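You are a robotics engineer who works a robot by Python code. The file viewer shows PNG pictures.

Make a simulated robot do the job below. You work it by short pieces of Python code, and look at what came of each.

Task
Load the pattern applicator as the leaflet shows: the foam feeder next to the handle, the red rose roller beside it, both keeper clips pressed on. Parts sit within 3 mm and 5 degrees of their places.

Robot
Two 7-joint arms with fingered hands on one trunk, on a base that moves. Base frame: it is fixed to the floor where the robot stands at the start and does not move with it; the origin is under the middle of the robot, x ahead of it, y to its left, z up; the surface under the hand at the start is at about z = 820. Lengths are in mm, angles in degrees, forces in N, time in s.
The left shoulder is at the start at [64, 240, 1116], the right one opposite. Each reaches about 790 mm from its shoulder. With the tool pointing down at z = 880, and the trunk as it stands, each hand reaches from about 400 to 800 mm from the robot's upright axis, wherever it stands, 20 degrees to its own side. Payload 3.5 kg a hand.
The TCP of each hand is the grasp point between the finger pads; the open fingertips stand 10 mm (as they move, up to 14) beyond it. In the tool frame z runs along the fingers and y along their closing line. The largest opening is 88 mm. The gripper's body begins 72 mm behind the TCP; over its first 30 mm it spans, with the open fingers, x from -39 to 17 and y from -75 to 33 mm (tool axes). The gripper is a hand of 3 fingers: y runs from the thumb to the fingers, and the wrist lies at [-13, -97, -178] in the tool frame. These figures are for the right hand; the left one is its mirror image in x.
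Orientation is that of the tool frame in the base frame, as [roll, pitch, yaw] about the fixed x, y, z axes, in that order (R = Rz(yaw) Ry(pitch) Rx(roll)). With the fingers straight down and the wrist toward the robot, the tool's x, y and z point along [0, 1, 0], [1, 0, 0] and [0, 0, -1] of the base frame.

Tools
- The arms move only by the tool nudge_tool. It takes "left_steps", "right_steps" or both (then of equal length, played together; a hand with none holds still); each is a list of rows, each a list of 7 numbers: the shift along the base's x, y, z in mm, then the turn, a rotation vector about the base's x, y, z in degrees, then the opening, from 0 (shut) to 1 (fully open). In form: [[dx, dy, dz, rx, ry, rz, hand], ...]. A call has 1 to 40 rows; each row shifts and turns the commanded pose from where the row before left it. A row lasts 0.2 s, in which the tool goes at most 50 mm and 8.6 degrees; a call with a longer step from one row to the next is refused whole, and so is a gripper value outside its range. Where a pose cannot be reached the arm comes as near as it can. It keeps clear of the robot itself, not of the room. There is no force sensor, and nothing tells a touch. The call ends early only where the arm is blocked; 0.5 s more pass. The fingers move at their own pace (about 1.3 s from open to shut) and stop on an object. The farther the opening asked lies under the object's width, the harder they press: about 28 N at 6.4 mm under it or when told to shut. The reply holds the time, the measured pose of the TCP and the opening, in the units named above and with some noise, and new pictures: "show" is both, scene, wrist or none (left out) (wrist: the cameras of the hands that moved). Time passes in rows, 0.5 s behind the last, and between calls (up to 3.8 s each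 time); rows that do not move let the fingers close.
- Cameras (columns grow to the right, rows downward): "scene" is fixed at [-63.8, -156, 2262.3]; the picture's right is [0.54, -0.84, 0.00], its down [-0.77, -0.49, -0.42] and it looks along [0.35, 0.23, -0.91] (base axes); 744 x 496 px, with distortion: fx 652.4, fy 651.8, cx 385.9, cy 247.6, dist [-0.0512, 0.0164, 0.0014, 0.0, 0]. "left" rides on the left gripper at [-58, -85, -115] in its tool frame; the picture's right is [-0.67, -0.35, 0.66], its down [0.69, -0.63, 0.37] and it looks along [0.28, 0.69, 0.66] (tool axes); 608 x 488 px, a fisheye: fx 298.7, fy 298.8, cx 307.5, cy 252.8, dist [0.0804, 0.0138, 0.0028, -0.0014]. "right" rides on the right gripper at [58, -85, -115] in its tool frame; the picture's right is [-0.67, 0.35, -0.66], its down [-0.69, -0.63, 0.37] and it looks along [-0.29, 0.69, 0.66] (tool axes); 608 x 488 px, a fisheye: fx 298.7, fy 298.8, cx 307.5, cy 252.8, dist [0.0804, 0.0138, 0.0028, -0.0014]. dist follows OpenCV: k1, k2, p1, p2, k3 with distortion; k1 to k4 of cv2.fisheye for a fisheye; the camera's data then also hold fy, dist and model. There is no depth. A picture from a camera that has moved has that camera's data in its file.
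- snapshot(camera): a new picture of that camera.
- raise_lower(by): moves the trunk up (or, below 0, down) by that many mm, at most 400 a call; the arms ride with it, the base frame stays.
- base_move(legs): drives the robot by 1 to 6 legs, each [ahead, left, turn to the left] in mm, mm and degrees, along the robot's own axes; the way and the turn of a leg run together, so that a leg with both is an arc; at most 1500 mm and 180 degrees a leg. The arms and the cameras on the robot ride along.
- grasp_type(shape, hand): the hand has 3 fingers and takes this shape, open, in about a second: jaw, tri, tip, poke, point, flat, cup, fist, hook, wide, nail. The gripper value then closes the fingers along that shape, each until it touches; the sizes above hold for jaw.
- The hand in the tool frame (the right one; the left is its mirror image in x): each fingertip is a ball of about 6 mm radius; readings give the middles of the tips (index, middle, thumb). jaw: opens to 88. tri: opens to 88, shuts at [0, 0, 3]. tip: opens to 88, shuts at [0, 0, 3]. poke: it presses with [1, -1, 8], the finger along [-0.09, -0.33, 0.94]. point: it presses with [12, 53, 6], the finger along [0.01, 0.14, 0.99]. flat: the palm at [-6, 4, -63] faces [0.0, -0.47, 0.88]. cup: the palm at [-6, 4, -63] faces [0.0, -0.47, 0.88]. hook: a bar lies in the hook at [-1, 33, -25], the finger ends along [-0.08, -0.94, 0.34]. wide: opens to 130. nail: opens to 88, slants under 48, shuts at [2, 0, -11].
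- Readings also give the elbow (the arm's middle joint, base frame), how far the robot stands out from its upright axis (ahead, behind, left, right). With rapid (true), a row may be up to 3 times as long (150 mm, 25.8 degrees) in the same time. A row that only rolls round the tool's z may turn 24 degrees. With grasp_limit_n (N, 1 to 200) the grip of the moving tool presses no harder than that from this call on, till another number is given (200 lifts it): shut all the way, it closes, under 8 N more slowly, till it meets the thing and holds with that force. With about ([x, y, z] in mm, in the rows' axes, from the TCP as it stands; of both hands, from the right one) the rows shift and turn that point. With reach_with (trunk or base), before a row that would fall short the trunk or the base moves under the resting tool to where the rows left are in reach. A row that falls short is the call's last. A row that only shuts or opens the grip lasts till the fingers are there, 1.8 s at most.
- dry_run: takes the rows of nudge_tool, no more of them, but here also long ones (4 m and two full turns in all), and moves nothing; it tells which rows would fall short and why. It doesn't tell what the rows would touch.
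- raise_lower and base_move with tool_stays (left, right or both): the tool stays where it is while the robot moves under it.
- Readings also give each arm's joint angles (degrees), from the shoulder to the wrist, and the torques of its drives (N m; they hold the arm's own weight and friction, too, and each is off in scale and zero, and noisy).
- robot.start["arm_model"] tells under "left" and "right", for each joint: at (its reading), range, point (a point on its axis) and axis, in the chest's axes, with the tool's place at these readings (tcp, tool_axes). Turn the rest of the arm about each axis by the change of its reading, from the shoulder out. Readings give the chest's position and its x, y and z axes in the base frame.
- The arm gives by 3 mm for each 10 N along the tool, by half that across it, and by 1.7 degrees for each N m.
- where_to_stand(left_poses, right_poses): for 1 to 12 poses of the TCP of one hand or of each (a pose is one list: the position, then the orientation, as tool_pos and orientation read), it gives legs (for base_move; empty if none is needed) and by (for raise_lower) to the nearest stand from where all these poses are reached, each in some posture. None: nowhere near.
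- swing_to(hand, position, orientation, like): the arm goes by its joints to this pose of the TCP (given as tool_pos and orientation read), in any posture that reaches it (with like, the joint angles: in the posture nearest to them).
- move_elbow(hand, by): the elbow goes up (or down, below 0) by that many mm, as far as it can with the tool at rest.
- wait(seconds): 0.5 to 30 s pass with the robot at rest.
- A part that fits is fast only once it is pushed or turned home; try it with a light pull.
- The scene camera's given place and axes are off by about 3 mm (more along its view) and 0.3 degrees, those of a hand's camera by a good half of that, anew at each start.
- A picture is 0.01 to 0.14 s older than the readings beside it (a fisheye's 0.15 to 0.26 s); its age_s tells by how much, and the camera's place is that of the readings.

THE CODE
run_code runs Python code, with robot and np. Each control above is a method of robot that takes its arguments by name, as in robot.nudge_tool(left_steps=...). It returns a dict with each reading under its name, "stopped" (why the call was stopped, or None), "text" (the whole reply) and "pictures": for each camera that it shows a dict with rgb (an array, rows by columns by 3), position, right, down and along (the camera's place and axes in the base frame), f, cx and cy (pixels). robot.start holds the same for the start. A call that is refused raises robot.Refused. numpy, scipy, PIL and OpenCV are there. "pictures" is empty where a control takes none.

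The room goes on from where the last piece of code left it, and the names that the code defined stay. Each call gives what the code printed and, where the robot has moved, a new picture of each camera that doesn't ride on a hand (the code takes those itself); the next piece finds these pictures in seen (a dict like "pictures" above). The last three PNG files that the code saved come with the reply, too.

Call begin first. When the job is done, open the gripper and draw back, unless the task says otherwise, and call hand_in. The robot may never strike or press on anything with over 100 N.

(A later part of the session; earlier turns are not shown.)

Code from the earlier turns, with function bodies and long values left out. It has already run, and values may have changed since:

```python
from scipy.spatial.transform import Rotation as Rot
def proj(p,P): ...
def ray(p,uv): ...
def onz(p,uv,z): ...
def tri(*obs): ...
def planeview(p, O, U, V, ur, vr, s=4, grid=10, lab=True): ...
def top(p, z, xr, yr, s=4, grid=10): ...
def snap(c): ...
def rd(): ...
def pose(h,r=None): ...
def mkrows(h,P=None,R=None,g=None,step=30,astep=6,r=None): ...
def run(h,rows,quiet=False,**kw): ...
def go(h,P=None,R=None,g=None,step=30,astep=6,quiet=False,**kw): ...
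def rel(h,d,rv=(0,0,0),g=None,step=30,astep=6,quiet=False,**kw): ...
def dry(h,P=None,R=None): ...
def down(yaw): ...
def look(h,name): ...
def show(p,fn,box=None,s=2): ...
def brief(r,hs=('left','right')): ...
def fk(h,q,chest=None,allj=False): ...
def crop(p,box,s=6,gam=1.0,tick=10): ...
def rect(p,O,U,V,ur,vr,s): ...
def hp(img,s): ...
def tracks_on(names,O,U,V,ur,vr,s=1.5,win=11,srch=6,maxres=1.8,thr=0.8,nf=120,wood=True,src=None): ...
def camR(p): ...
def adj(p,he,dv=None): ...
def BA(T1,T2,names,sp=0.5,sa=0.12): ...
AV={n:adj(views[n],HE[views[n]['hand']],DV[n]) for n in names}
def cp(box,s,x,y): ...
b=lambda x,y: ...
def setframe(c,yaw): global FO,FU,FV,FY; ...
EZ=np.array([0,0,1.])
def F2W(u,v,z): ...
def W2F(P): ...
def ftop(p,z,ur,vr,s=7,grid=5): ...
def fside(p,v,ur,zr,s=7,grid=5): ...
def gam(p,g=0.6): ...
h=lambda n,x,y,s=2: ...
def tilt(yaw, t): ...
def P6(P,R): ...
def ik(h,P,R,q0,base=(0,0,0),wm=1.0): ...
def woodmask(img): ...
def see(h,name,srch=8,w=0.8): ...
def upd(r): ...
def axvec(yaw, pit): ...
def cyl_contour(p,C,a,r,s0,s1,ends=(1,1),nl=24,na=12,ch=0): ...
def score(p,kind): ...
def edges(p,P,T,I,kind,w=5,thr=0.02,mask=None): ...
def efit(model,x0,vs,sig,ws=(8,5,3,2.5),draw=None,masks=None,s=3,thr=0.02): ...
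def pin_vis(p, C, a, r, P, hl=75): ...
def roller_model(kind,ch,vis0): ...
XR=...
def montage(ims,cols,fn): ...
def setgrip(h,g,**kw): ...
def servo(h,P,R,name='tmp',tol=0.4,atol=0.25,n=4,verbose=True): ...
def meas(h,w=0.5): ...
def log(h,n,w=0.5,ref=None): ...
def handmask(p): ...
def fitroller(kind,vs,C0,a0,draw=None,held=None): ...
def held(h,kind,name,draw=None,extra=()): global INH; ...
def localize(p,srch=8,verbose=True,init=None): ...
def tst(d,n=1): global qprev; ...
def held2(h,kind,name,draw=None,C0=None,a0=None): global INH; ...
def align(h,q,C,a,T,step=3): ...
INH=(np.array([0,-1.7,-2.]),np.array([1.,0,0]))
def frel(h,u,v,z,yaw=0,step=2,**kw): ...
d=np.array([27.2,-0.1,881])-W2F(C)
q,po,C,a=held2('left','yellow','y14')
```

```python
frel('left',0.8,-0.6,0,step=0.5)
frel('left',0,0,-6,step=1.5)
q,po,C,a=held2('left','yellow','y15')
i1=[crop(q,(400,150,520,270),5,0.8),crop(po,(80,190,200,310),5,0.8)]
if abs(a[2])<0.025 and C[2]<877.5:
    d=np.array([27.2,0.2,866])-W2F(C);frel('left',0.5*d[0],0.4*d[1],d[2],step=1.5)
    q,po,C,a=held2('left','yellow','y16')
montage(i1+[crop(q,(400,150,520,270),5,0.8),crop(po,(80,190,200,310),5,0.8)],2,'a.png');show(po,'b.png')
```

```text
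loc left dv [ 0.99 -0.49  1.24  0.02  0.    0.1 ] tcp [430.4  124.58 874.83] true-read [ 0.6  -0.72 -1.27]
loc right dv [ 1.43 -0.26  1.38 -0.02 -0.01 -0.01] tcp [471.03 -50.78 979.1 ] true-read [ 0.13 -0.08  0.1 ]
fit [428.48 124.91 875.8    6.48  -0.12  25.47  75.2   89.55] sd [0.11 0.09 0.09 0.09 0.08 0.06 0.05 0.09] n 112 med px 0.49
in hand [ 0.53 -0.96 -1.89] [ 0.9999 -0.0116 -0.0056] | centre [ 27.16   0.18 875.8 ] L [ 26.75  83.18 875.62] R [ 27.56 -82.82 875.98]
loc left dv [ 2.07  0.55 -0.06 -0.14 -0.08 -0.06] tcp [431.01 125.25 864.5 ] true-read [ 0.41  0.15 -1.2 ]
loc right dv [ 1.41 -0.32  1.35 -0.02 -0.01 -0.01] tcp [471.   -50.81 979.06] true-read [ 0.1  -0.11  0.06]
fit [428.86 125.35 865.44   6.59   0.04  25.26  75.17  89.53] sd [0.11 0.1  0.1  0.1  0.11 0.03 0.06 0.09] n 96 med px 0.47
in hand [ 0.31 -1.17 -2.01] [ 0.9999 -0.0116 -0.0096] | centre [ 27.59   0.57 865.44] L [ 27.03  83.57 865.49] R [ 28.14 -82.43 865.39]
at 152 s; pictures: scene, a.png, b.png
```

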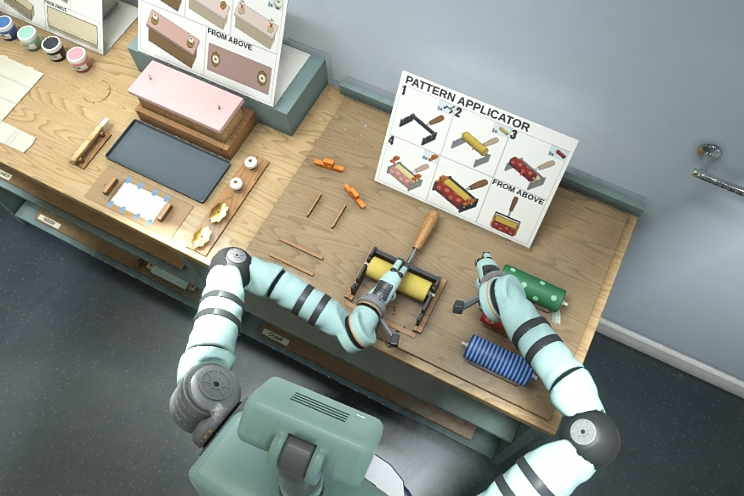

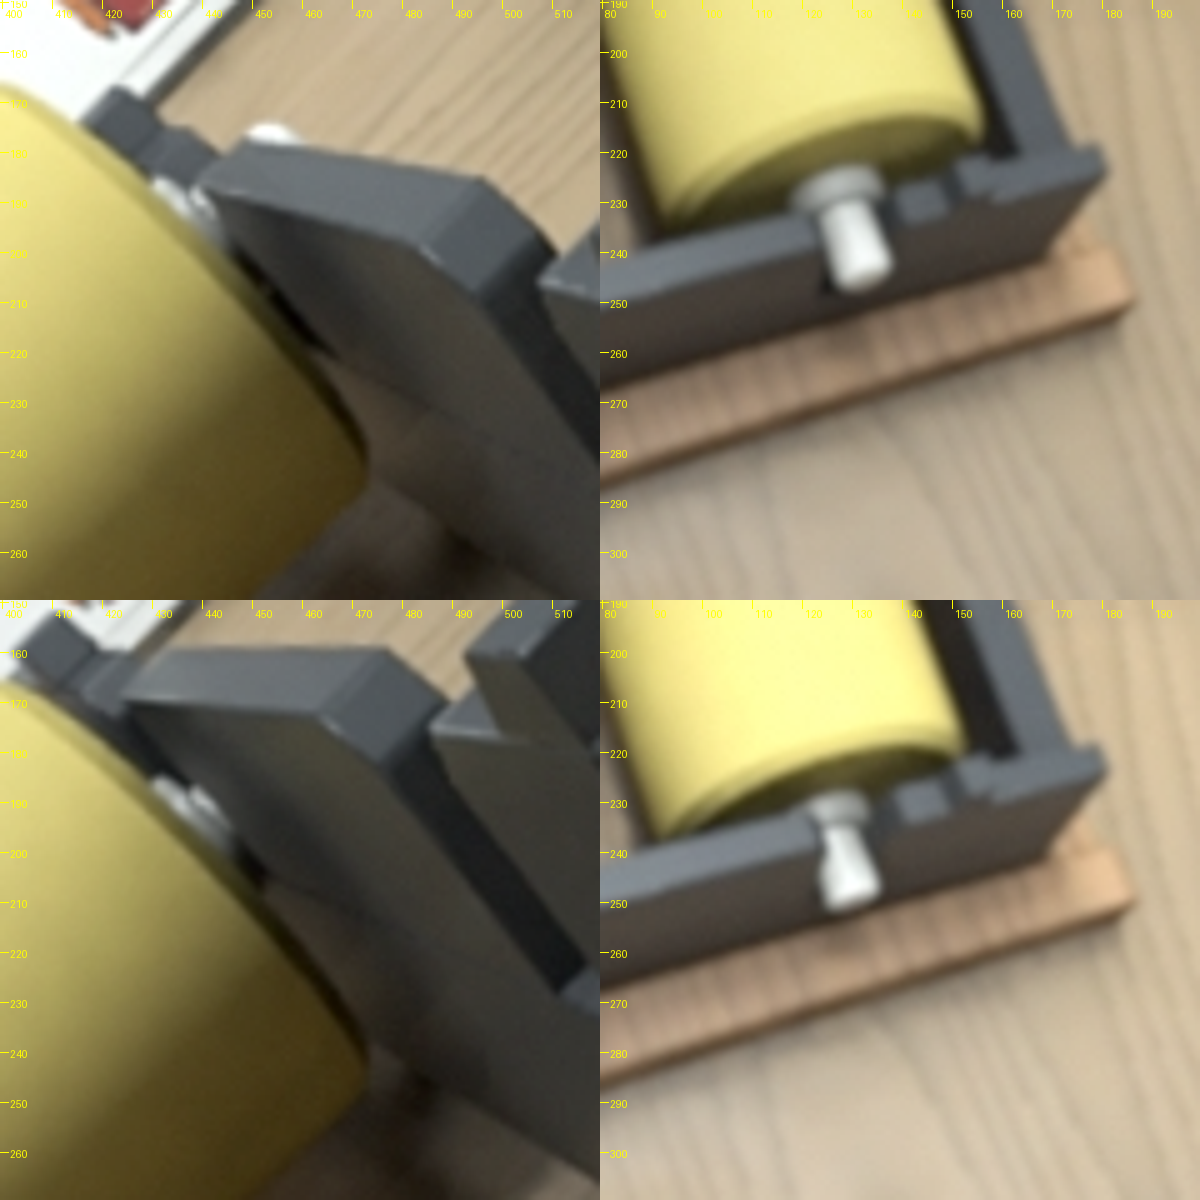

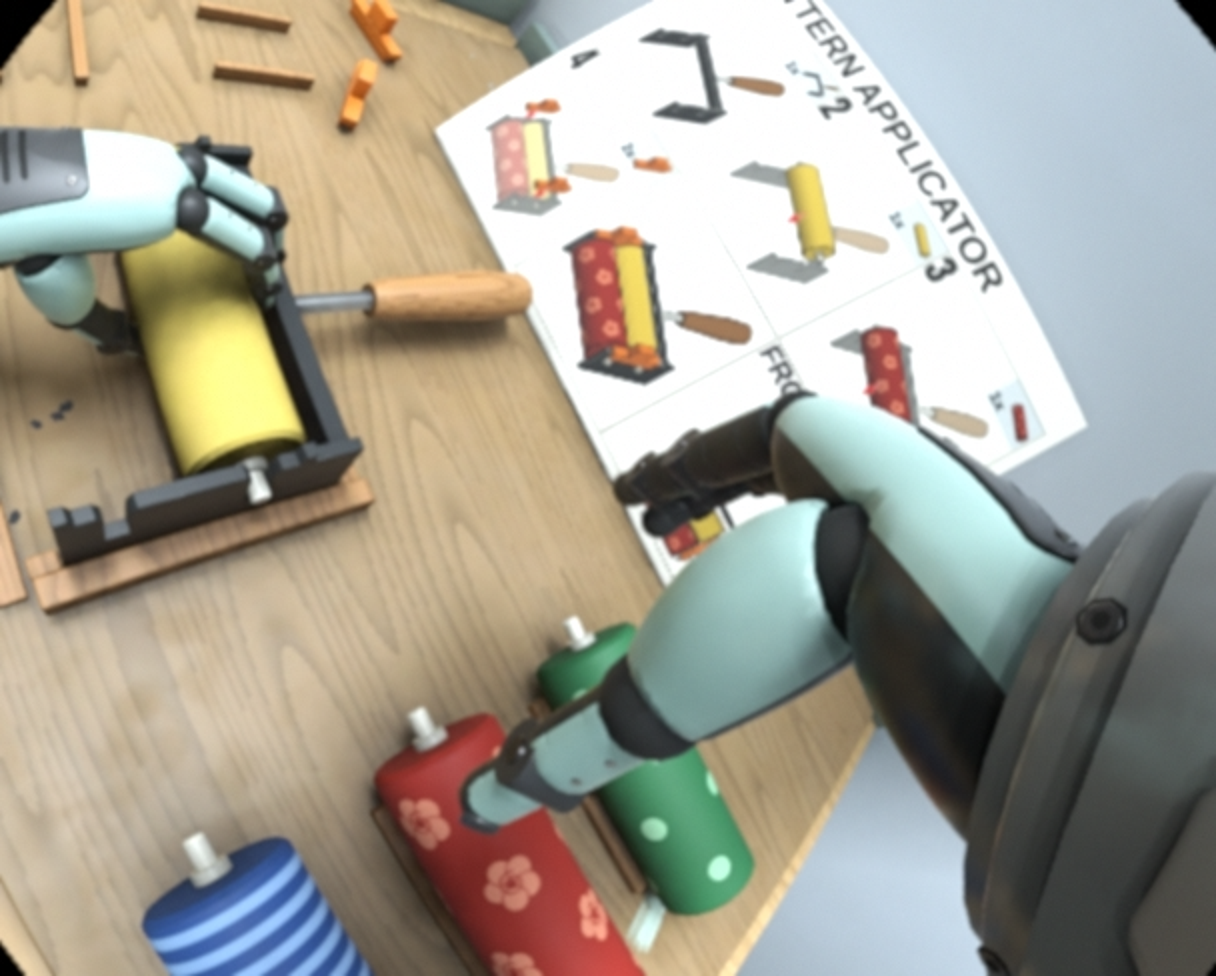

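```python
setgrip('left',0.65)
po=see('right','r13');i1=crop(po,(0,40,200,280),4)
zt=pose('left')[1].apply([0,0,1])
rel('left',-25*zt,step=4,quiet=True)
po=see('right','r14');i2=crop(po,(0,40,200,280),4)
rel('left',-20*zt+[0,0,50],step=10)
montage([i1,i2],2,'a.png')
go('left',[400,230,1020],down(6),g=0.8,step=25,astep=4)
pl=see('left','y17');po=see('right','r15')
C1,a1=fitroller('yellow',[pl,po],F2W(27.2,0,864),FV,'b.png');print(W2F(C1),W2F(C1+83*a1),W2F(C1-83*a1))
```

```text
gap 57.8 [[-4.4, 34.2, 3.3], [9.2, 33.2, 3.7], [0.1, -37.6, 2.4]]
loc right dv [ 1.4  -0.28  1.31 -0.02 -0.01 -0.01] tcp [471.01 -50.79 979.04] true-read [ 0.11 -0.09  0.04]
loc right dv [ 1.43 -0.27  1.54 -0.03  0.01 -0.01] tcp [470.98 -50.79 979.22] true-read [ 0.08 -0.19  0.22]
left joints allow a turn about the tool's z of: [110.0, -80.0]
left [403.7, 120.8, 952.7] [144.1, 0.0, 95.7] gap 57.1 q [70.4, 51.9, -69.9, 131.2, 41.3, -121.3, 134.0] elb [201.7, 401.8, 1050.5]
left joints allow a turn about the tool's z of: [120.0, -90.0]
left [401.1, 230.3, 1021.8] [179.8, 0.0, 96.2] gap 70.4 q [81.0, 75.9, -54.0, 119.9, 96.0, -100.8, 100.6] elb [146.3, 475.9, 1160.3]
loc left dv [ 0.27 -0.05 -0.09  0.    0.01  0.02] tcp [ 399.46  230.82 1021.98] true-read [-1.14  0.82 -0.12]
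loc right dv [ 1.41 -0.3   1.32 -0.03 -0.01 -0.01] tcp [471.01 -50.37 979.14] true-read [-0.29 -1.97  1.04]
fit [429.06 125.09 864.9    6.34   0.3   26.44  75.82  89.51] sd [0.11 0.09 0.3  0.09 0.2  0.07 0.15 0.09] n 165 med px 0.33
[ 27.75834734   0.2946198  864.90162157] [ 27.55229647  83.29323146 865.33521806] [ 27.9643982  -82.70399186 864.46802509]
at 163 s; pictures: scene, a.png, b.png
```

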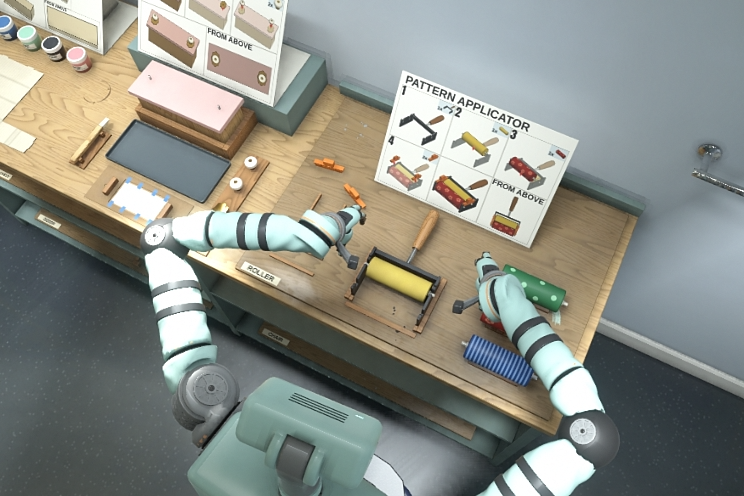

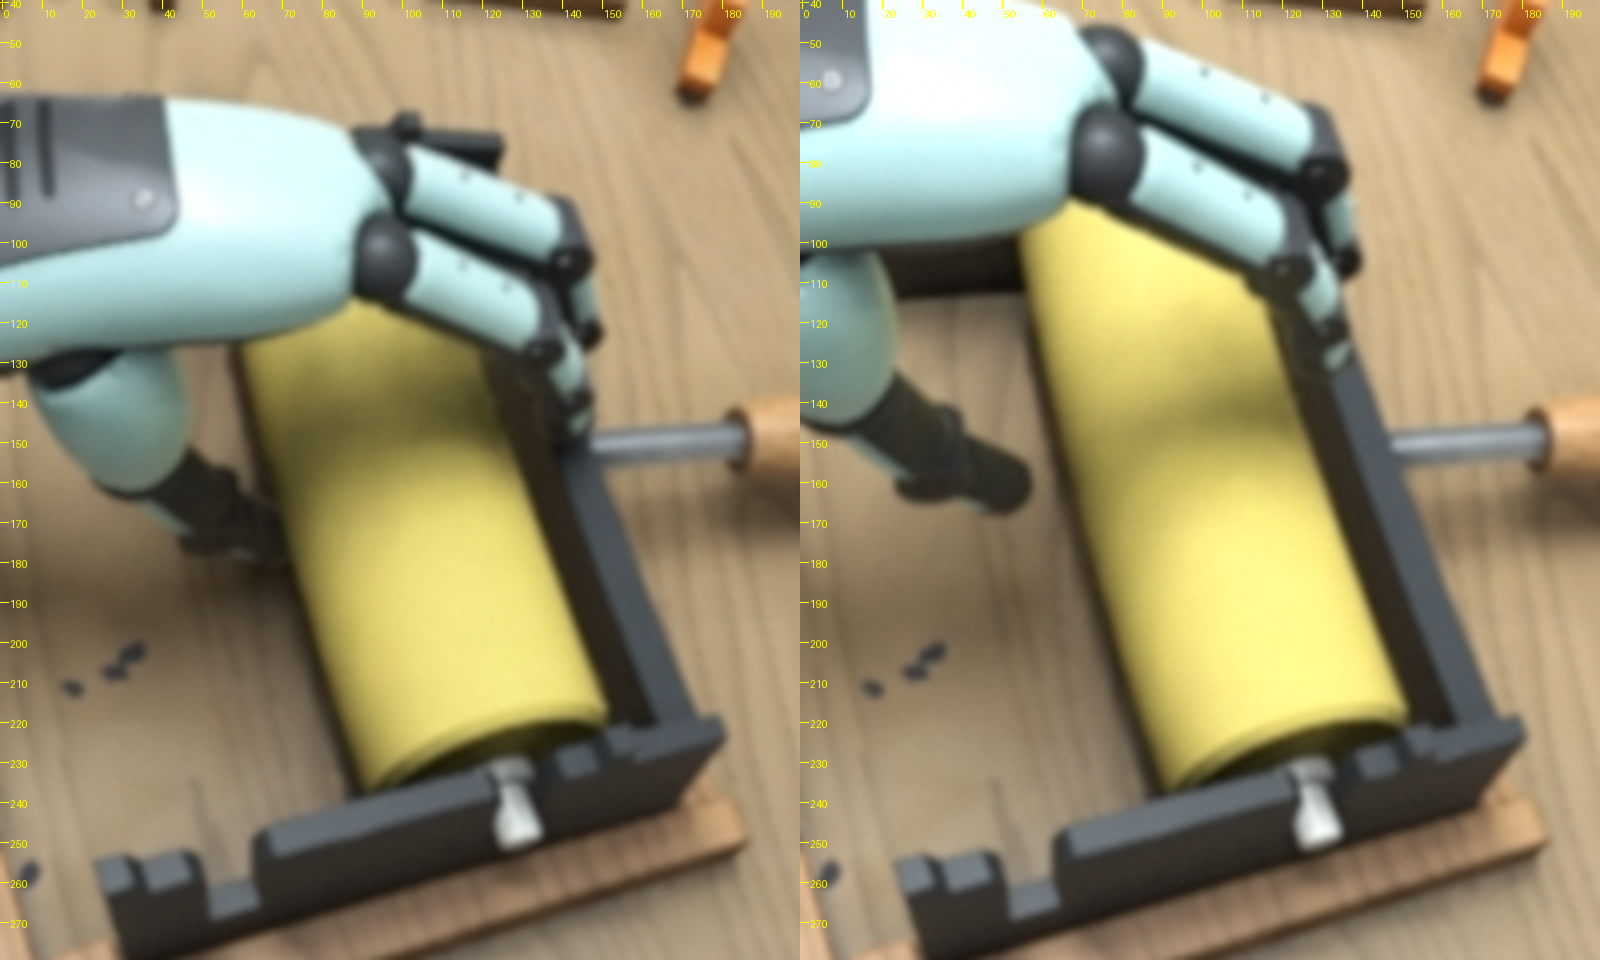

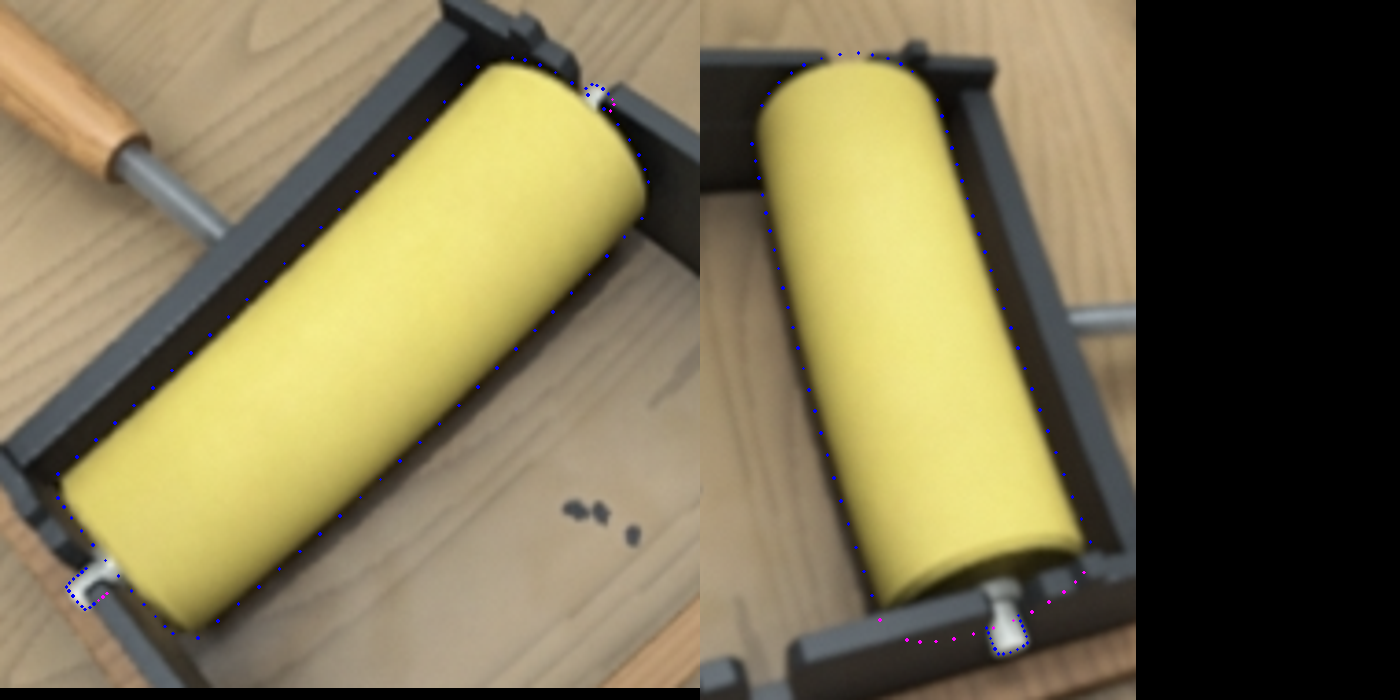

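```python
for base in [(-122,0,0),(-122,120,0),(-160,120,0),(-160,180,0),(-160,120,60),(-160,120,-50)]:
    print(base);q0=rd()['right_joint angles']
    for p6 in [P6([483,-151,950],down(6)),P6([483,-151,861],down(6)),P6(F2W(-27,0,950),tilt(6,40)),P6(F2W(-27,0,864),tilt(6,40))]:
        o=ik('right',np.array(p6[:3]),Rot.from_euler('xyz',p6[3:],degrees=True),q0,base);q0=o[0];print('   ',np.round(p6),*o)
```

```text
(-122, 0, 0)
    [ 483. -151.  950. -180.    0.   96.] [ 112.   58. -107.   97. -124.   55. -124.] 0.0 [ 211. -375. 1232.]
    [ 483. -151.  861. -180.    0.   96.] [ 103.   53. -109.   94. -136.   49. -113.] 0.0 [ 229. -365. 1184.]
    [375. 119. 950. 140.  -0.  96.] [ 146.   -6. -130.  102. -155.   83.  -45.] 0.0 [ 142.  -33. 1281.]
    [375. 119. 864. 140.  -0.  96.] [ 133.  -15. -136.   93. -161.   89.  -44.] 0.0 [ 163.  -18. 1205.]
(-122, 120, 0)
    [ 483. -151.  950. -180.    0.   96.] [ 108.   73. -107.   97. -116.   47. -141.] 0.0 [ 162. -322. 1224.]
    [ 483. -151.  861. -180.    0.   96.] [  97.   68. -106.   94. -128.   40. -128.] 0.0 [ 181. -317. 1177.]
    [375. 119. 950. 140.  -0.  96.] [ 155.   -9. -147.  122. -164.   78.  -15.] 2.6 [ 112.   98. 1302.]
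    [375. 119. 864. 140.  -0.  96.] [ 138.  -13. -147.  112. -164.   89.  -24.] 13.2 [ 159.   98. 1230.]
(-160, 120, 0)
    [ 483. -151.  950. -180.    0.   96.] [ 108.   67. -108.   86. -107.   45. -148.] 0.0 [ 147. -300. 1219.]
    [ 483. -151.  861. -180.    0.   96.] [  98.   62. -108.   83. -117.   36. -136.] 0.0 [ 164. -293. 1174.]
    [375. 119. 950. 140.  -0.  96.] [ 149.   -2. -147.  115. -164.   76.  -25.] 9.1 [ 110.   65. 1302.]
    [375. 119. 864. 140.  -0.  96.] [ 134.   -7. -147.  105. -164.   84.  -32.] 20.0 [ 146.   70. 1230.]
(-160, 180, 0)
    [ 483. -151.  950. -180.    0.   96.] [ 105.   72. -107.   82.  -99.   42. -161.] 0.0 [ 128. -263. 1213.]
    [ 483. -151.  861. -180.    0.   96.] [  96.   67. -110.   79. -104.   31. -150.] 0.0 [ 147. -254. 1173.]
    [375. 119. 950. 140.  -0.  96.] [ 147.    7. -147.  120. -164.   79.  -32.] 30.8 [ 128.   86. 1317.]
    [375. 119. 864. 140.  -0.  96.] [ 133.    0. -147.  111. -164.   86.  -35.] 41.6 [ 164.   99. 1244.]
(-160, 120, 60)
    [ 483. -151.  950. -180.    0.   96.] [ 101.   64. -108.   84. -113.   39. -140.] 0.0 [ 158. -296. 1250.]
    [ 483. -151.  861. -180.    0.   96.] [  91.   58. -108.   78. -123.   31. -130.] 0.0 [ 174. -283. 1196.]
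    [375. 119. 950. 140.  -0.  96.] [ 139.   -6. -147.  109. -164.   82.  -29.] 16.2 [ 136.   71. 1312.]
    [375. 119. 864. 140.  -0.  96.] [ 123.   -8. -147.   97. -164.   87.  -38.] 30.1 [ 165.   63. 1238.]
(-160, 120, -50)
    [ 483. -151.  950. -180.    0.   96.] [ 113.   69. -107.   85. -103.   51. -155.] 0.0 [ 138. -300. 1190.]
    [ 483. -151.  861. -180.    0.   96.] [ 104.   65. -108.   85. -111.   41. -143.] 0.0 [ 154. -298. 1151.]
    [375. 119. 950. 140.  -0.  96.] [ 156.    3. -147.  119. -164.   71.  -24.] 4.3 [  87.   50. 1291.]
    [375. 119. 864. 140.  -0.  96.] [ 143.   -5. -147.  112. -164.   80.  -27.] 13.1 [ 126.   70. 1223.]
at 163 s; pictures: none, as the robot has not moved
```

```python
for base in [(-122,0,0),(-122,150,0),(-150,220,0),(-150,150,0)]:
    print(base);q0=[75,70,-65,100,-90,75,-110]
    for p6 in [P6([483,-151,950],down(6)),P6([483,-151,861],down(6)),P6(F2W(-27,0,950),down(6)),P6(F2W(-27,0,950),tilt(6,20)),P6(F2W(-27,0,950),tilt(6,40)),P6(F2W(-27,0,864),tilt(6,40))]:
        if p6[3]>0 and p6[3]<170: q0=[73,52,-72,126,-40,115,-132]
        o=ik('right',np.array(p6[:3]),Rot.from_euler('xyz',p6[3:],degrees=True),q0,base);q0=o[0];print('   ',np.round(p6),*o)
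```

```text
(-122, 0, 0)
    [ 483. -151.  950. -180.    0.   96.] [ 112.   58. -107.   97. -124.   55. -124.] 0.0 [ 211. -375. 1232.]
    [ 483. -151.  861. -180.    0.   96.] [ 103.   53. -109.   94. -136.   49. -113.] 0.0 [ 229. -365. 1184.]
    [ 375.  119.  950. -180.    0.   96.] [ 127.   17. -106.   89. -121.   69.  -98.] 0.0 [ 227. -153. 1261.]
    [375. 119. 950. 160.   0.  96.] [ 138.    9. -119.   99. -141.   70.  -66.] 0.0 [ 190. -105. 1292.]
    [375. 119. 950. 140.  -0.  96.] [  71.    9.  -69.  103.  122.  121. -142.] 0.0 [ 219. -196.  980.]
    [375. 119. 864. 140.  -0.  96.] [  60.    6.  -72.   95.  118.  107. -131.] 0.0 [ 181. -200.  925.]
(-122, 150, 0)
    [ 483. -151.  950. -180.    0.   96.] [ 108.   76. -108.   96. -112.   45. -146.] 0.0 [ 150. -304. 1223.]
    [ 483. -151.  861. -180.    0.   96.] [  96.   71. -107.   93. -124.   37. -133.] 0.0 [ 170. -298. 1179.]
    [ 375.  119.  950. -180.    0.   96.] [ 124.   44. -110.  114. -134.   67.  -96.] 0.0 [ 224. -145. 1274.]
    [375. 119. 950. 160.   0.  96.] [ 135.   34. -127.  125. -164.   74.  -61.] 0.0 [ 210.  -83. 1312.]
    [375. 119. 950. 140.  -0.  96.] [  72.   40.  -76.  129.  131.  118. -130.] 0.0 [ 222. -199. 1030.]
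    [375. 119. 864. 140.  -0.  96.] [  59.   36.  -78.  120.  123.  107. -122.] 0.0 [ 188. -199.  965.]
(-150, 220, 0)
    [ 483. -151.  950. -180.    0.   96.] [ 102.   77. -105.   81.  -95.   42. -169.] 0.0 [ 120. -241. 1207.]
    [ 483. -151.  861. -180.    0.   96.] [  94.   72. -108.   78.  -98.   30. -160.] 0.0 [ 140. -232. 1171.]
    [ 375.  119.  950. -180.    0.   96.] [ 118.   56. -108.  115. -135.   64. -106.] 0.0 [ 181. -142. 1255.]
    [375. 119. 950. 160.   0.  96.] [ 137.   43. -136.  124. -164.   61.  -61.] 10.1 [ 169.  -63. 1323.]
    [375. 119. 950. 140.  -0.  96.] [  63.   53.  -67.  131.  141.   99. -123.] 0.0 [ 152. -198. 1030.]
    [375. 119. 864. 140.  -0.  96.] [  59.   50.  -78.  122.  131.   93. -111.] 0.0 [ 143. -191.  999.]
(-150, 150, 0)
    [ 483. -151.  950. -180.    0.   96.] [ 107.   72. -108.   87. -105.   43. -152.] 0.0 [ 141. -288. 1219.]
    [ 483. -151.  861. -180.    0.   96.] [  97.   67. -109.   84. -115.   34. -139.] 0.0 [ 159. -281. 1176.]
    [ 375.  119.  950. -180.    0.   96.] [ 122.   43. -109.  108. -131.   65. -101.] 0.0 [ 201. -144. 1265.]
    [375. 119. 950. 160.   0.  96.] [ 132.   35. -126.  119. -163.   71.  -66.] 0.0 [ 190.  -97. 1299.]
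    [375. 119. 950. 140.  -0.  96.] [  69.   39.  -70.  124.  135.  110. -130.] 0.0 [ 187. -201. 1014.]
    [375. 119. 864. 140.  -0.  96.] [  59.   36.  -74.  115.  127.   99. -121.] 0.0 [ 159. -198.  962.]
at 163 s; pictures: none, as the robot has not moved
```

```python
for base in [(-122,0,0),(-122,120,0),(-150,120,0)]:
    print(base);q0=[70,80,-67,110,100,60,-100]
    for p6 in [P6([483,-151,1020],down(6)),P6([483,-151,861],down(6)),P6(F2W(-27,0,950),down(6)),P6(F2W(-27,0,950),tilt(6,20)),P6(F2W(-27,0,950),tilt(6,40)),P6(F2W(-27,0,864),tilt(6,40))]:
        o=ik('right',np.array(p6[:3]),Rot.from_euler('xyz',p6[3:],degrees=True),q0,base);q0=o[0];print('   ',np.round(p6),*o)
```

```text
(-122, 0, 0)
    [ 483. -151. 1020. -180.    0.   96.] [ 131.   56. -122.   96.  101.  -48.   76.] 0.0 [ 187. -350. 1303.]
    [ 483. -151.  861. -180.    0.   96.] [ 93.  54. -94.  94.  70. -58.  88.] 0.0 [ 224. -384. 1146.]
    [ 375.  119.  950. -180.    0.   96.] [107.  19. -82.  89.  88. -96. 121.] 0.0 [ 258. -188. 1168.]
    [375. 119. 950. 160.   0.  96.] [  97.   17.  -80.  100.   66. -113.  136.] 0.0 [ 260. -193. 1116.]
    [375. 119. 950. 140.  -0.  96.] [  72.    9.  -69.  103.   25. -121.  122.] 0.0 [ 220. -196.  981.]
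    [375. 119. 864. 140.  -0.  96.] [  57.    5.  -70.   95.    2. -105.  113.] 0.0 [ 170. -199.  913.]
(-122, 120, 0)
    [ 483. -151. 1020. -180.    0.   96.] [ 113.   76. -101.   96.  101.  -58.   59.] 0.1 [ 149. -326. 1242.]
    [ 483. -151.  861. -180.    0.   96.] [ 82.  69. -84.  94.  73. -51.  67.] 0.0 [ 169. -335. 1133.]
    [ 375.  119.  950. -180.    0.   96.] [100.  40. -80. 110.  85. -96. 119.] 0.0 [ 253. -188. 1165.]
    [375. 119. 950. 160.   0.  96.] [  80.   36.  -68.  121.   61. -118.  127.] 0.0 [ 244. -196. 1064.]
    [375. 119. 950. 140.  -0.  96.] [  61.   29.  -64.  124.   22. -117.  115.] 0.0 [ 201. -194.  963.]
    [375. 119. 864. 140.  -0.  96.] [  48.   26.  -66.  115.    1. -100.  108.] 0.0 [ 150. -196.  904.]
(-150, 120, 0)
    [ 483. -151. 1020. -180.    0.   96.] [ 117.   71. -109.   88.  106.  -52.   52.] 0.1 [ 138. -304. 1254.]
    [ 483. -151.  861. -180.    0.   96.] [ 81.  65. -81.  86.  77. -51.  61.] 0.0 [ 155. -320. 1122.]
    [ 375.  119.  950. -180.    0.   96.] [ 98.  39. -78. 104.  84. -94. 113.] 0.0 [ 226. -185. 1154.]
    [375. 119. 950. 160.   0.  96.] [  87.   38.  -75.  116.   59. -107.  125.] 0.0 [ 222. -197. 1099.]
    [375. 119. 950. 140.  -0.  96.] [  67.   32.  -67.  120.   25. -111.  118.] 0.0 [ 189. -199.  994.]
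    [375. 119. 864. 140.  -0.  96.] [ 52.  27. -66. 111.   3. -97. 110.] 0.0 [ 140. -196.  923.]
at 163 s; pictures: none, as the robot has not moved
```

```python
go('right',[450,-200,1090],down(6))
r=upd(robot.base_move(legs=[[-15,120,0]]));print(r['stopped'],r['robot x, y, heading'])
qq=ik('right',np.array([450,-151,1080]),down(6),[100,76,-90,96,101,-58,59],(-137,120,0));print(qq)
r=upd(robot.swing_to(hand='right',position=[450,-151,1080],orientation=[180,0,96],like=[105,80,-85,100,105,-70,59]));brief(r)
```

```text
right joints allow a turn about the tool's z of: [140.0, -10.0]
right [449.6, -201.9, 1091.1] [-179.9, 0.0, 96.1] gap 87.5 q [127.7, 73.5, -104.0, 103.1, -109.0, 67.8, -146.0] elb [143.6, -426.8, 1291.5]
None [-137.7, 121.6, -0.1]
(array([ 97.,  78., -68.,  97., 105., -82.,  63.]), 0.0, array([ 129., -344., 1208.]))
left [385.6, 349.4, 1020.6] [-180.0, -0.1, 96.1] gap 70.4 q [81.2, 75.8, -53.9, 119.7, 96.5, -101.0, 100.6] elb [130.9, 590.5, 1160.1]
right [450.2, -151.2, 1080.2] [-179.7, -0.2, 95.7] gap 87.5 q [108.0, 80.3, -82.9, 98.4, 107.4, -74.6, 61.0] elb [117.7, -339.7, 1235.4]
at 171 s; pictures: scene
```

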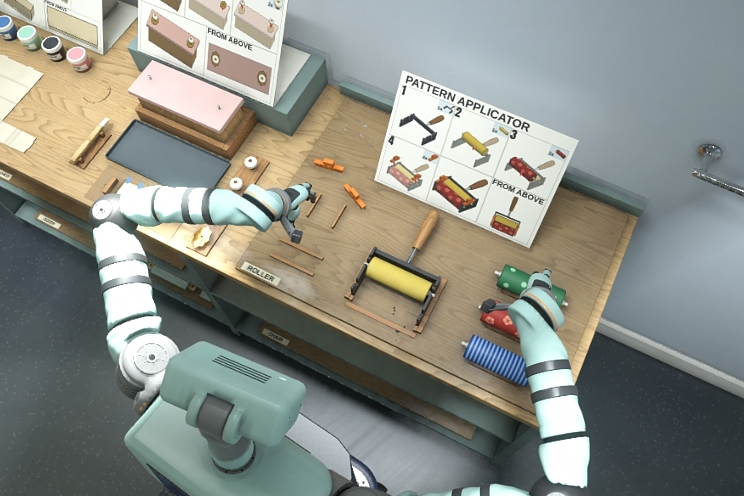

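```python
montage([ftop(AV[n],z,(-85,-45),(50,100),8) for z in (834,838) for n in ['f4','f2','f3','r8']],4,'a.png')
CR=XR[:3].copy()
go('right',CR+[0,0,70],down(6.3),g=0.8)
q=servo('right',CR+[0,0,50],down(6.3),'r16',tol=0.5,n=3);show(q,'b.png')
```

```text
right joints allow a turn about the tool's z of: [120.0, -100.0]
right [481.9, -150.8, 931.2] [179.7, 0.2, 96.3] gap 70.2 q [90.9, 72.4, -85.1, 94.7, 85.2, -56.2, 62.3] elb [148.4, -335.0, 1172.7]
 err [  0.37  -0.49 -20.34] [ 0.16  0.31 -0.04] bias [ 0.6 -0.5 -0.7]
 err [-0.39  0.59  0.54] [-0.1   0.01 -0.37] bias [ 0.1 -0.2  0.6]
 err [-0.16  0.34  0.21] [-0.11 -0.04  0.11] bias [ 0.1 -0.2  0.6]
at 176 s; pictures: scene, a.png, b.png
```

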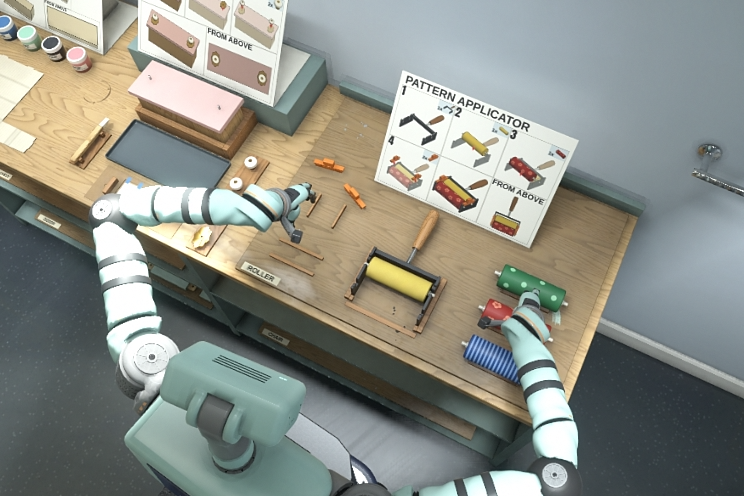

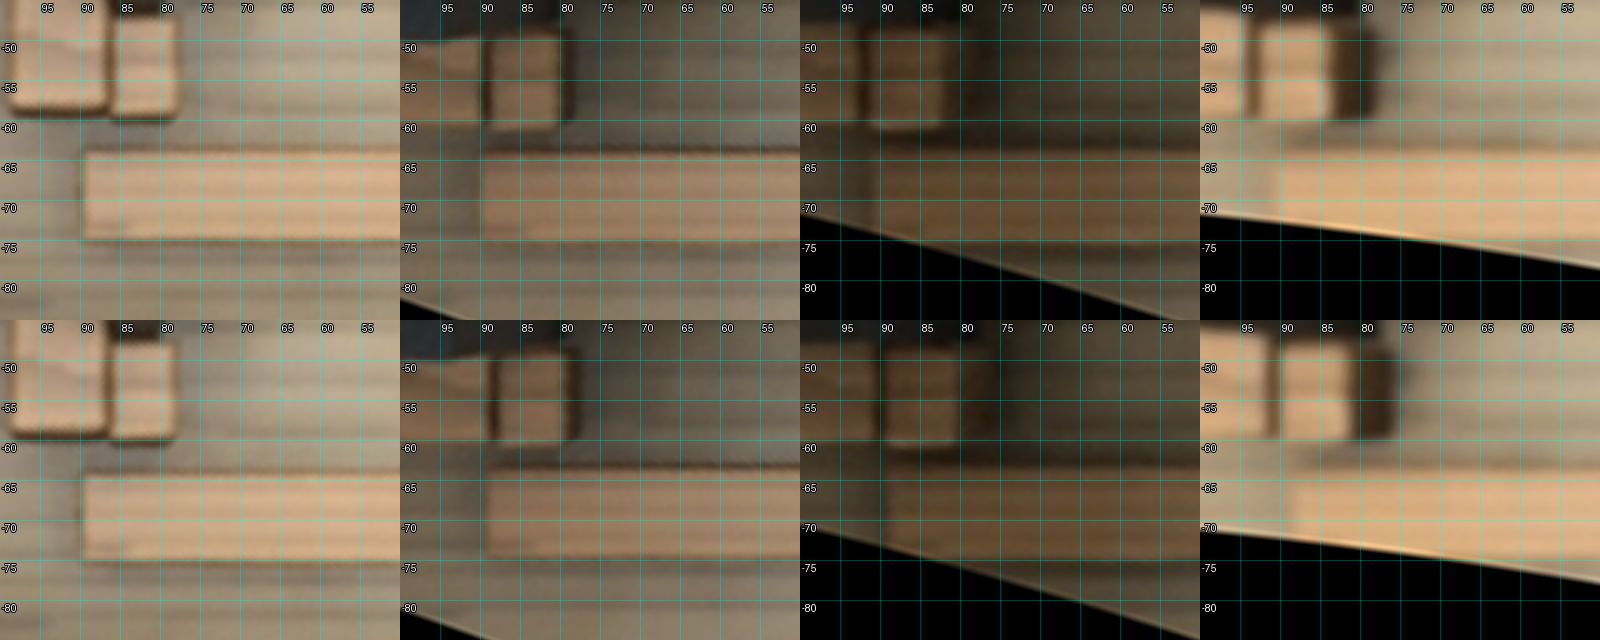

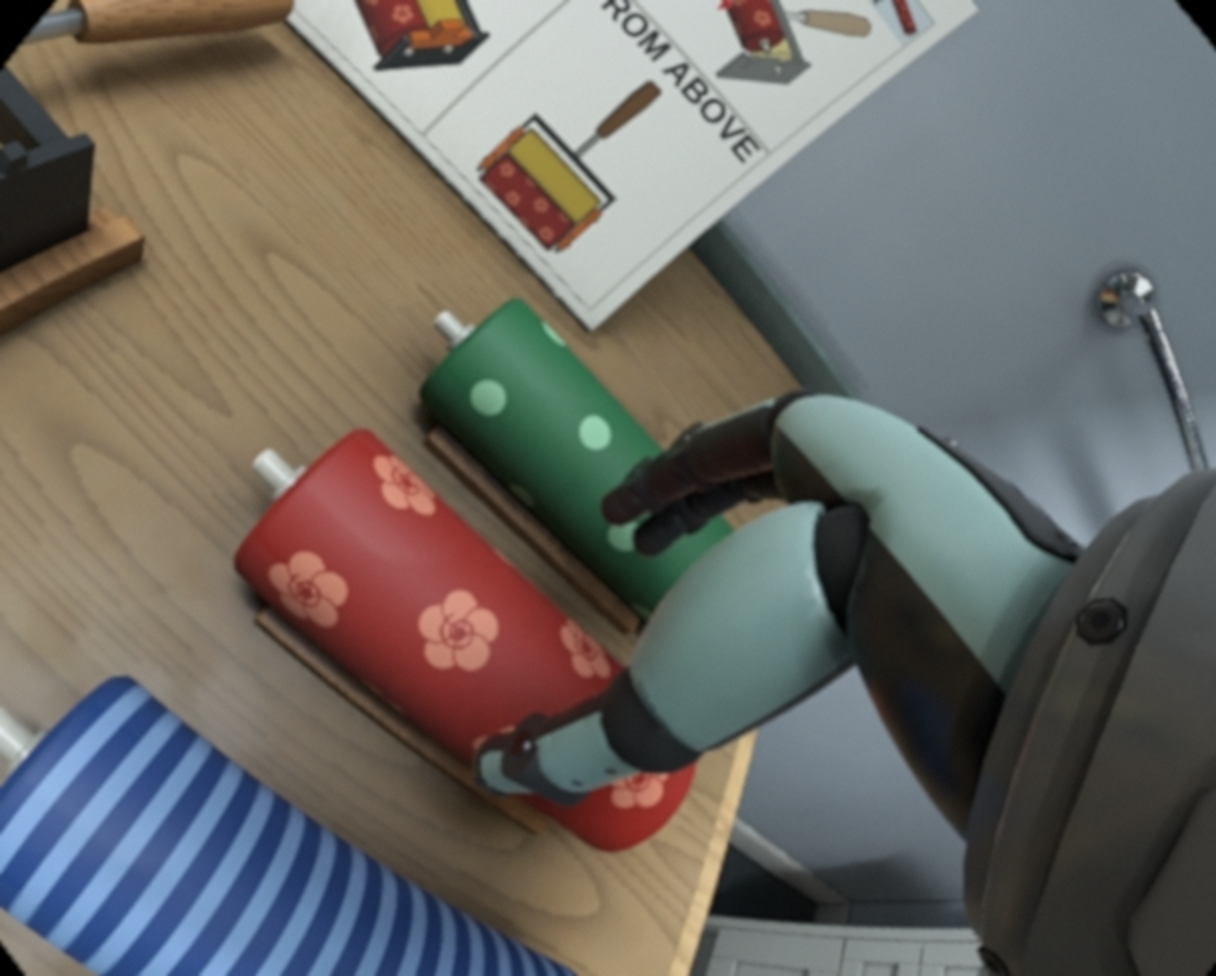

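```python
rel('right',[0,0,-49.5],step=7,quiet=True)
q=servo('right',CR+[0,0,0.3],down(6.3),'r17',tol=0.6,atol=0.4,n=3)
setgrip('right',0.0,grasp_limit_n=22)
rel('right',[0,0,16],step=4,quiet=True)
print(rd()['right_fingertips'],rd()['right_finger_gap'])
INH=(np.array([0,-1.,0]),np.array([1.,0,0]))
q,C,a=held('right','red','r18','a.png');show(q,'b.png')
```

```text
err [ 1.44  0.68 -0.1 ] [-0.11 -0.05  0.14] bias [0.5 0.3 0.6]
 err [-0.99  0.7   0.33] [0.32 0.17 0.11] bias [-0.2 -0.3  0. ]
 err [ 0.01 -0.55 -0.51] [-0.12 -0.18  0.07] bias [-0.3 -0.1 -0.3]
gap 50.4 [[5.0, 29.4, 4.3], [-8.7, 28.9, 2.9], [0.4, -33.3, 3.1]]
[[5.5, 29.0, 3.6], [-8.7, 28.9, 2.9], [0.4, -33.3, 3.1]] 49.5
loc right dv [ 0.83  0.25 -0.25  0.02  0.13  0.16] tcp [ 483.19 -150.43  876.89] true-read [ 0.49 -0.63  0.19]
fit [ 483.29 -150.63  877.6     5.73    1.11   27.98   74.24   89.13] sd [0.16 0.06 0.2  0.14 0.19 0.04 0.05 0.19] n 60 med px 0.24
in hand [-0.21  0.08 -0.72] [ 0.9998  0.0087 -0.0171] | centre [  51.89 -279.67  877.6 ] L [  52.58 -196.69  879.21] R [  51.21 -362.65  876.  ]
at 185 s; pictures: scene, a.png, b.png
```

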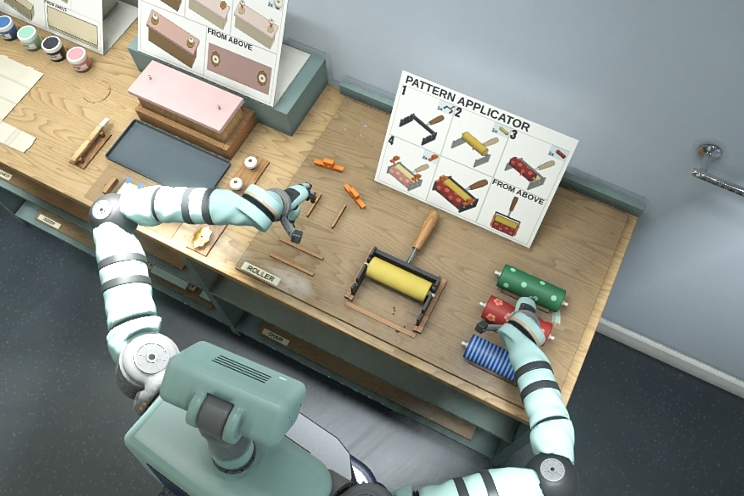

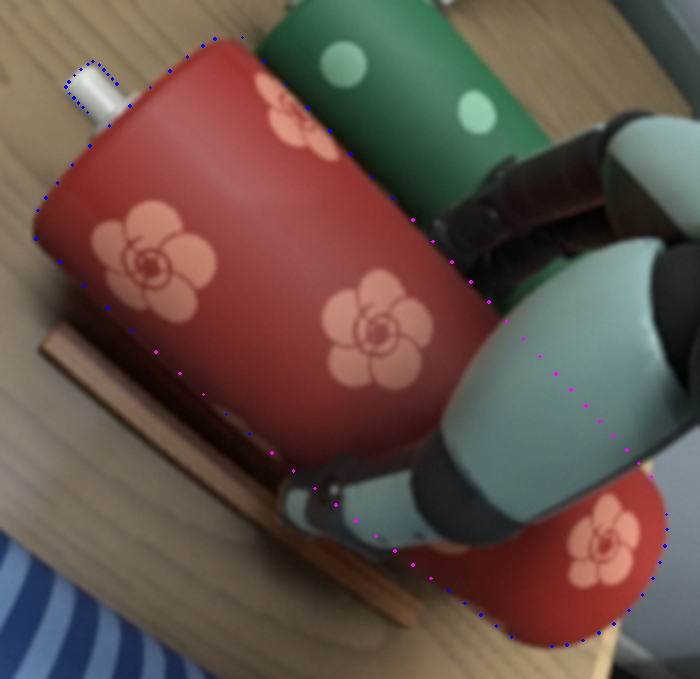

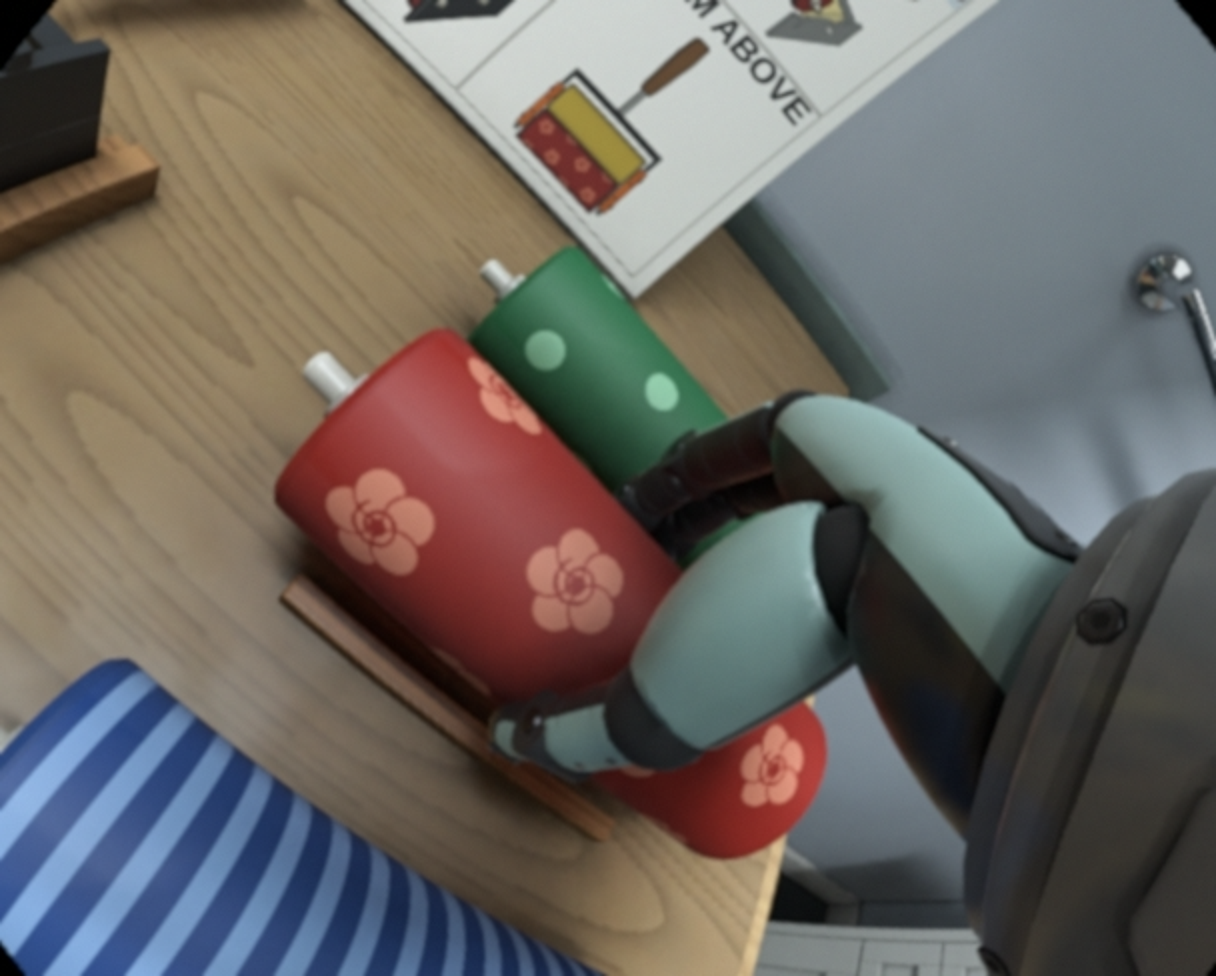

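```python
rel('right',[0,0,85],step=12,quiet=True)
go('left',F2W(20,200,980),down(-20))
dry('right',F2W(-27,0,960),tilt(6.2,37))
go('right',F2W(-27,0,960),tilt(6.2,37),step=15,astep=3)
dry('right',F2W(-27,0,864),tilt(6.2,37))
q,po,C,a=held2('right','red','r19','a.png');show(po,'b.png')
```

```text
left joints allow a turn about the tool's z of: [100.0, -80.0]
left [399.4, 323.2, 981.8] [-179.9, 0.0, 70.0] gap 70.4 q [70.7, 72.2, -48.3, 114.9, 91.8, -81.5, 64.1] elb [135.1, 594.1, 1122.3]
every row is in reach
right fingertips at the last pose, as now bent (base frame): [[399.0, 128.0, 975.0], [400.0, 114.0, 975.0], [350.0, 117.0, 939.0]]
right joints allow a turn about the tool's z of: [70.0, -180.0]
right [373.7, 120.4, 959.2] [142.9, 0.2, 96.4] gap 45.0 q [86.7, 37.6, -83.8, 124.1, 43.8, -118.6, 140.4] elb [231.6, -197.2, 1094.2]
every row is in reach
right fingertips at the last pose, as now bent (base frame): [[399.0, 126.0, 879.0], [402.0, 112.0, 879.0], [351.0, 117.0, 842.0]]
loc right dv [ 0.04 -0.51 -0.68  0.05 -0.03 -0.04] tcp [374.65 120.45 957.87] true-read [ 1.35 -0.15 -1.23]
loc left dv [-0.14  0.09  0.31  0.04  0.02  0.05] tcp [398.18 325.64 982.14] true-read [-0.42  1.84  1.04]
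fit [374.2  120.32 957.8    5.89   0.36  27.99  74.24  89.53] sd [0.08 0.07 0.07 0.07 0.07 0.03 0.05 0.16] n 114 med px 0.33
in hand [-0.08 -0.41 -0.22] [ 0.9999  0.0105 -0.0044] | centre [-27.3    1.48 957.8 ] L [-26.85  84.48 958.32] R [-27.75 -81.52 957.27]
at 194 s; pictures: scene, a.png, b.png
```

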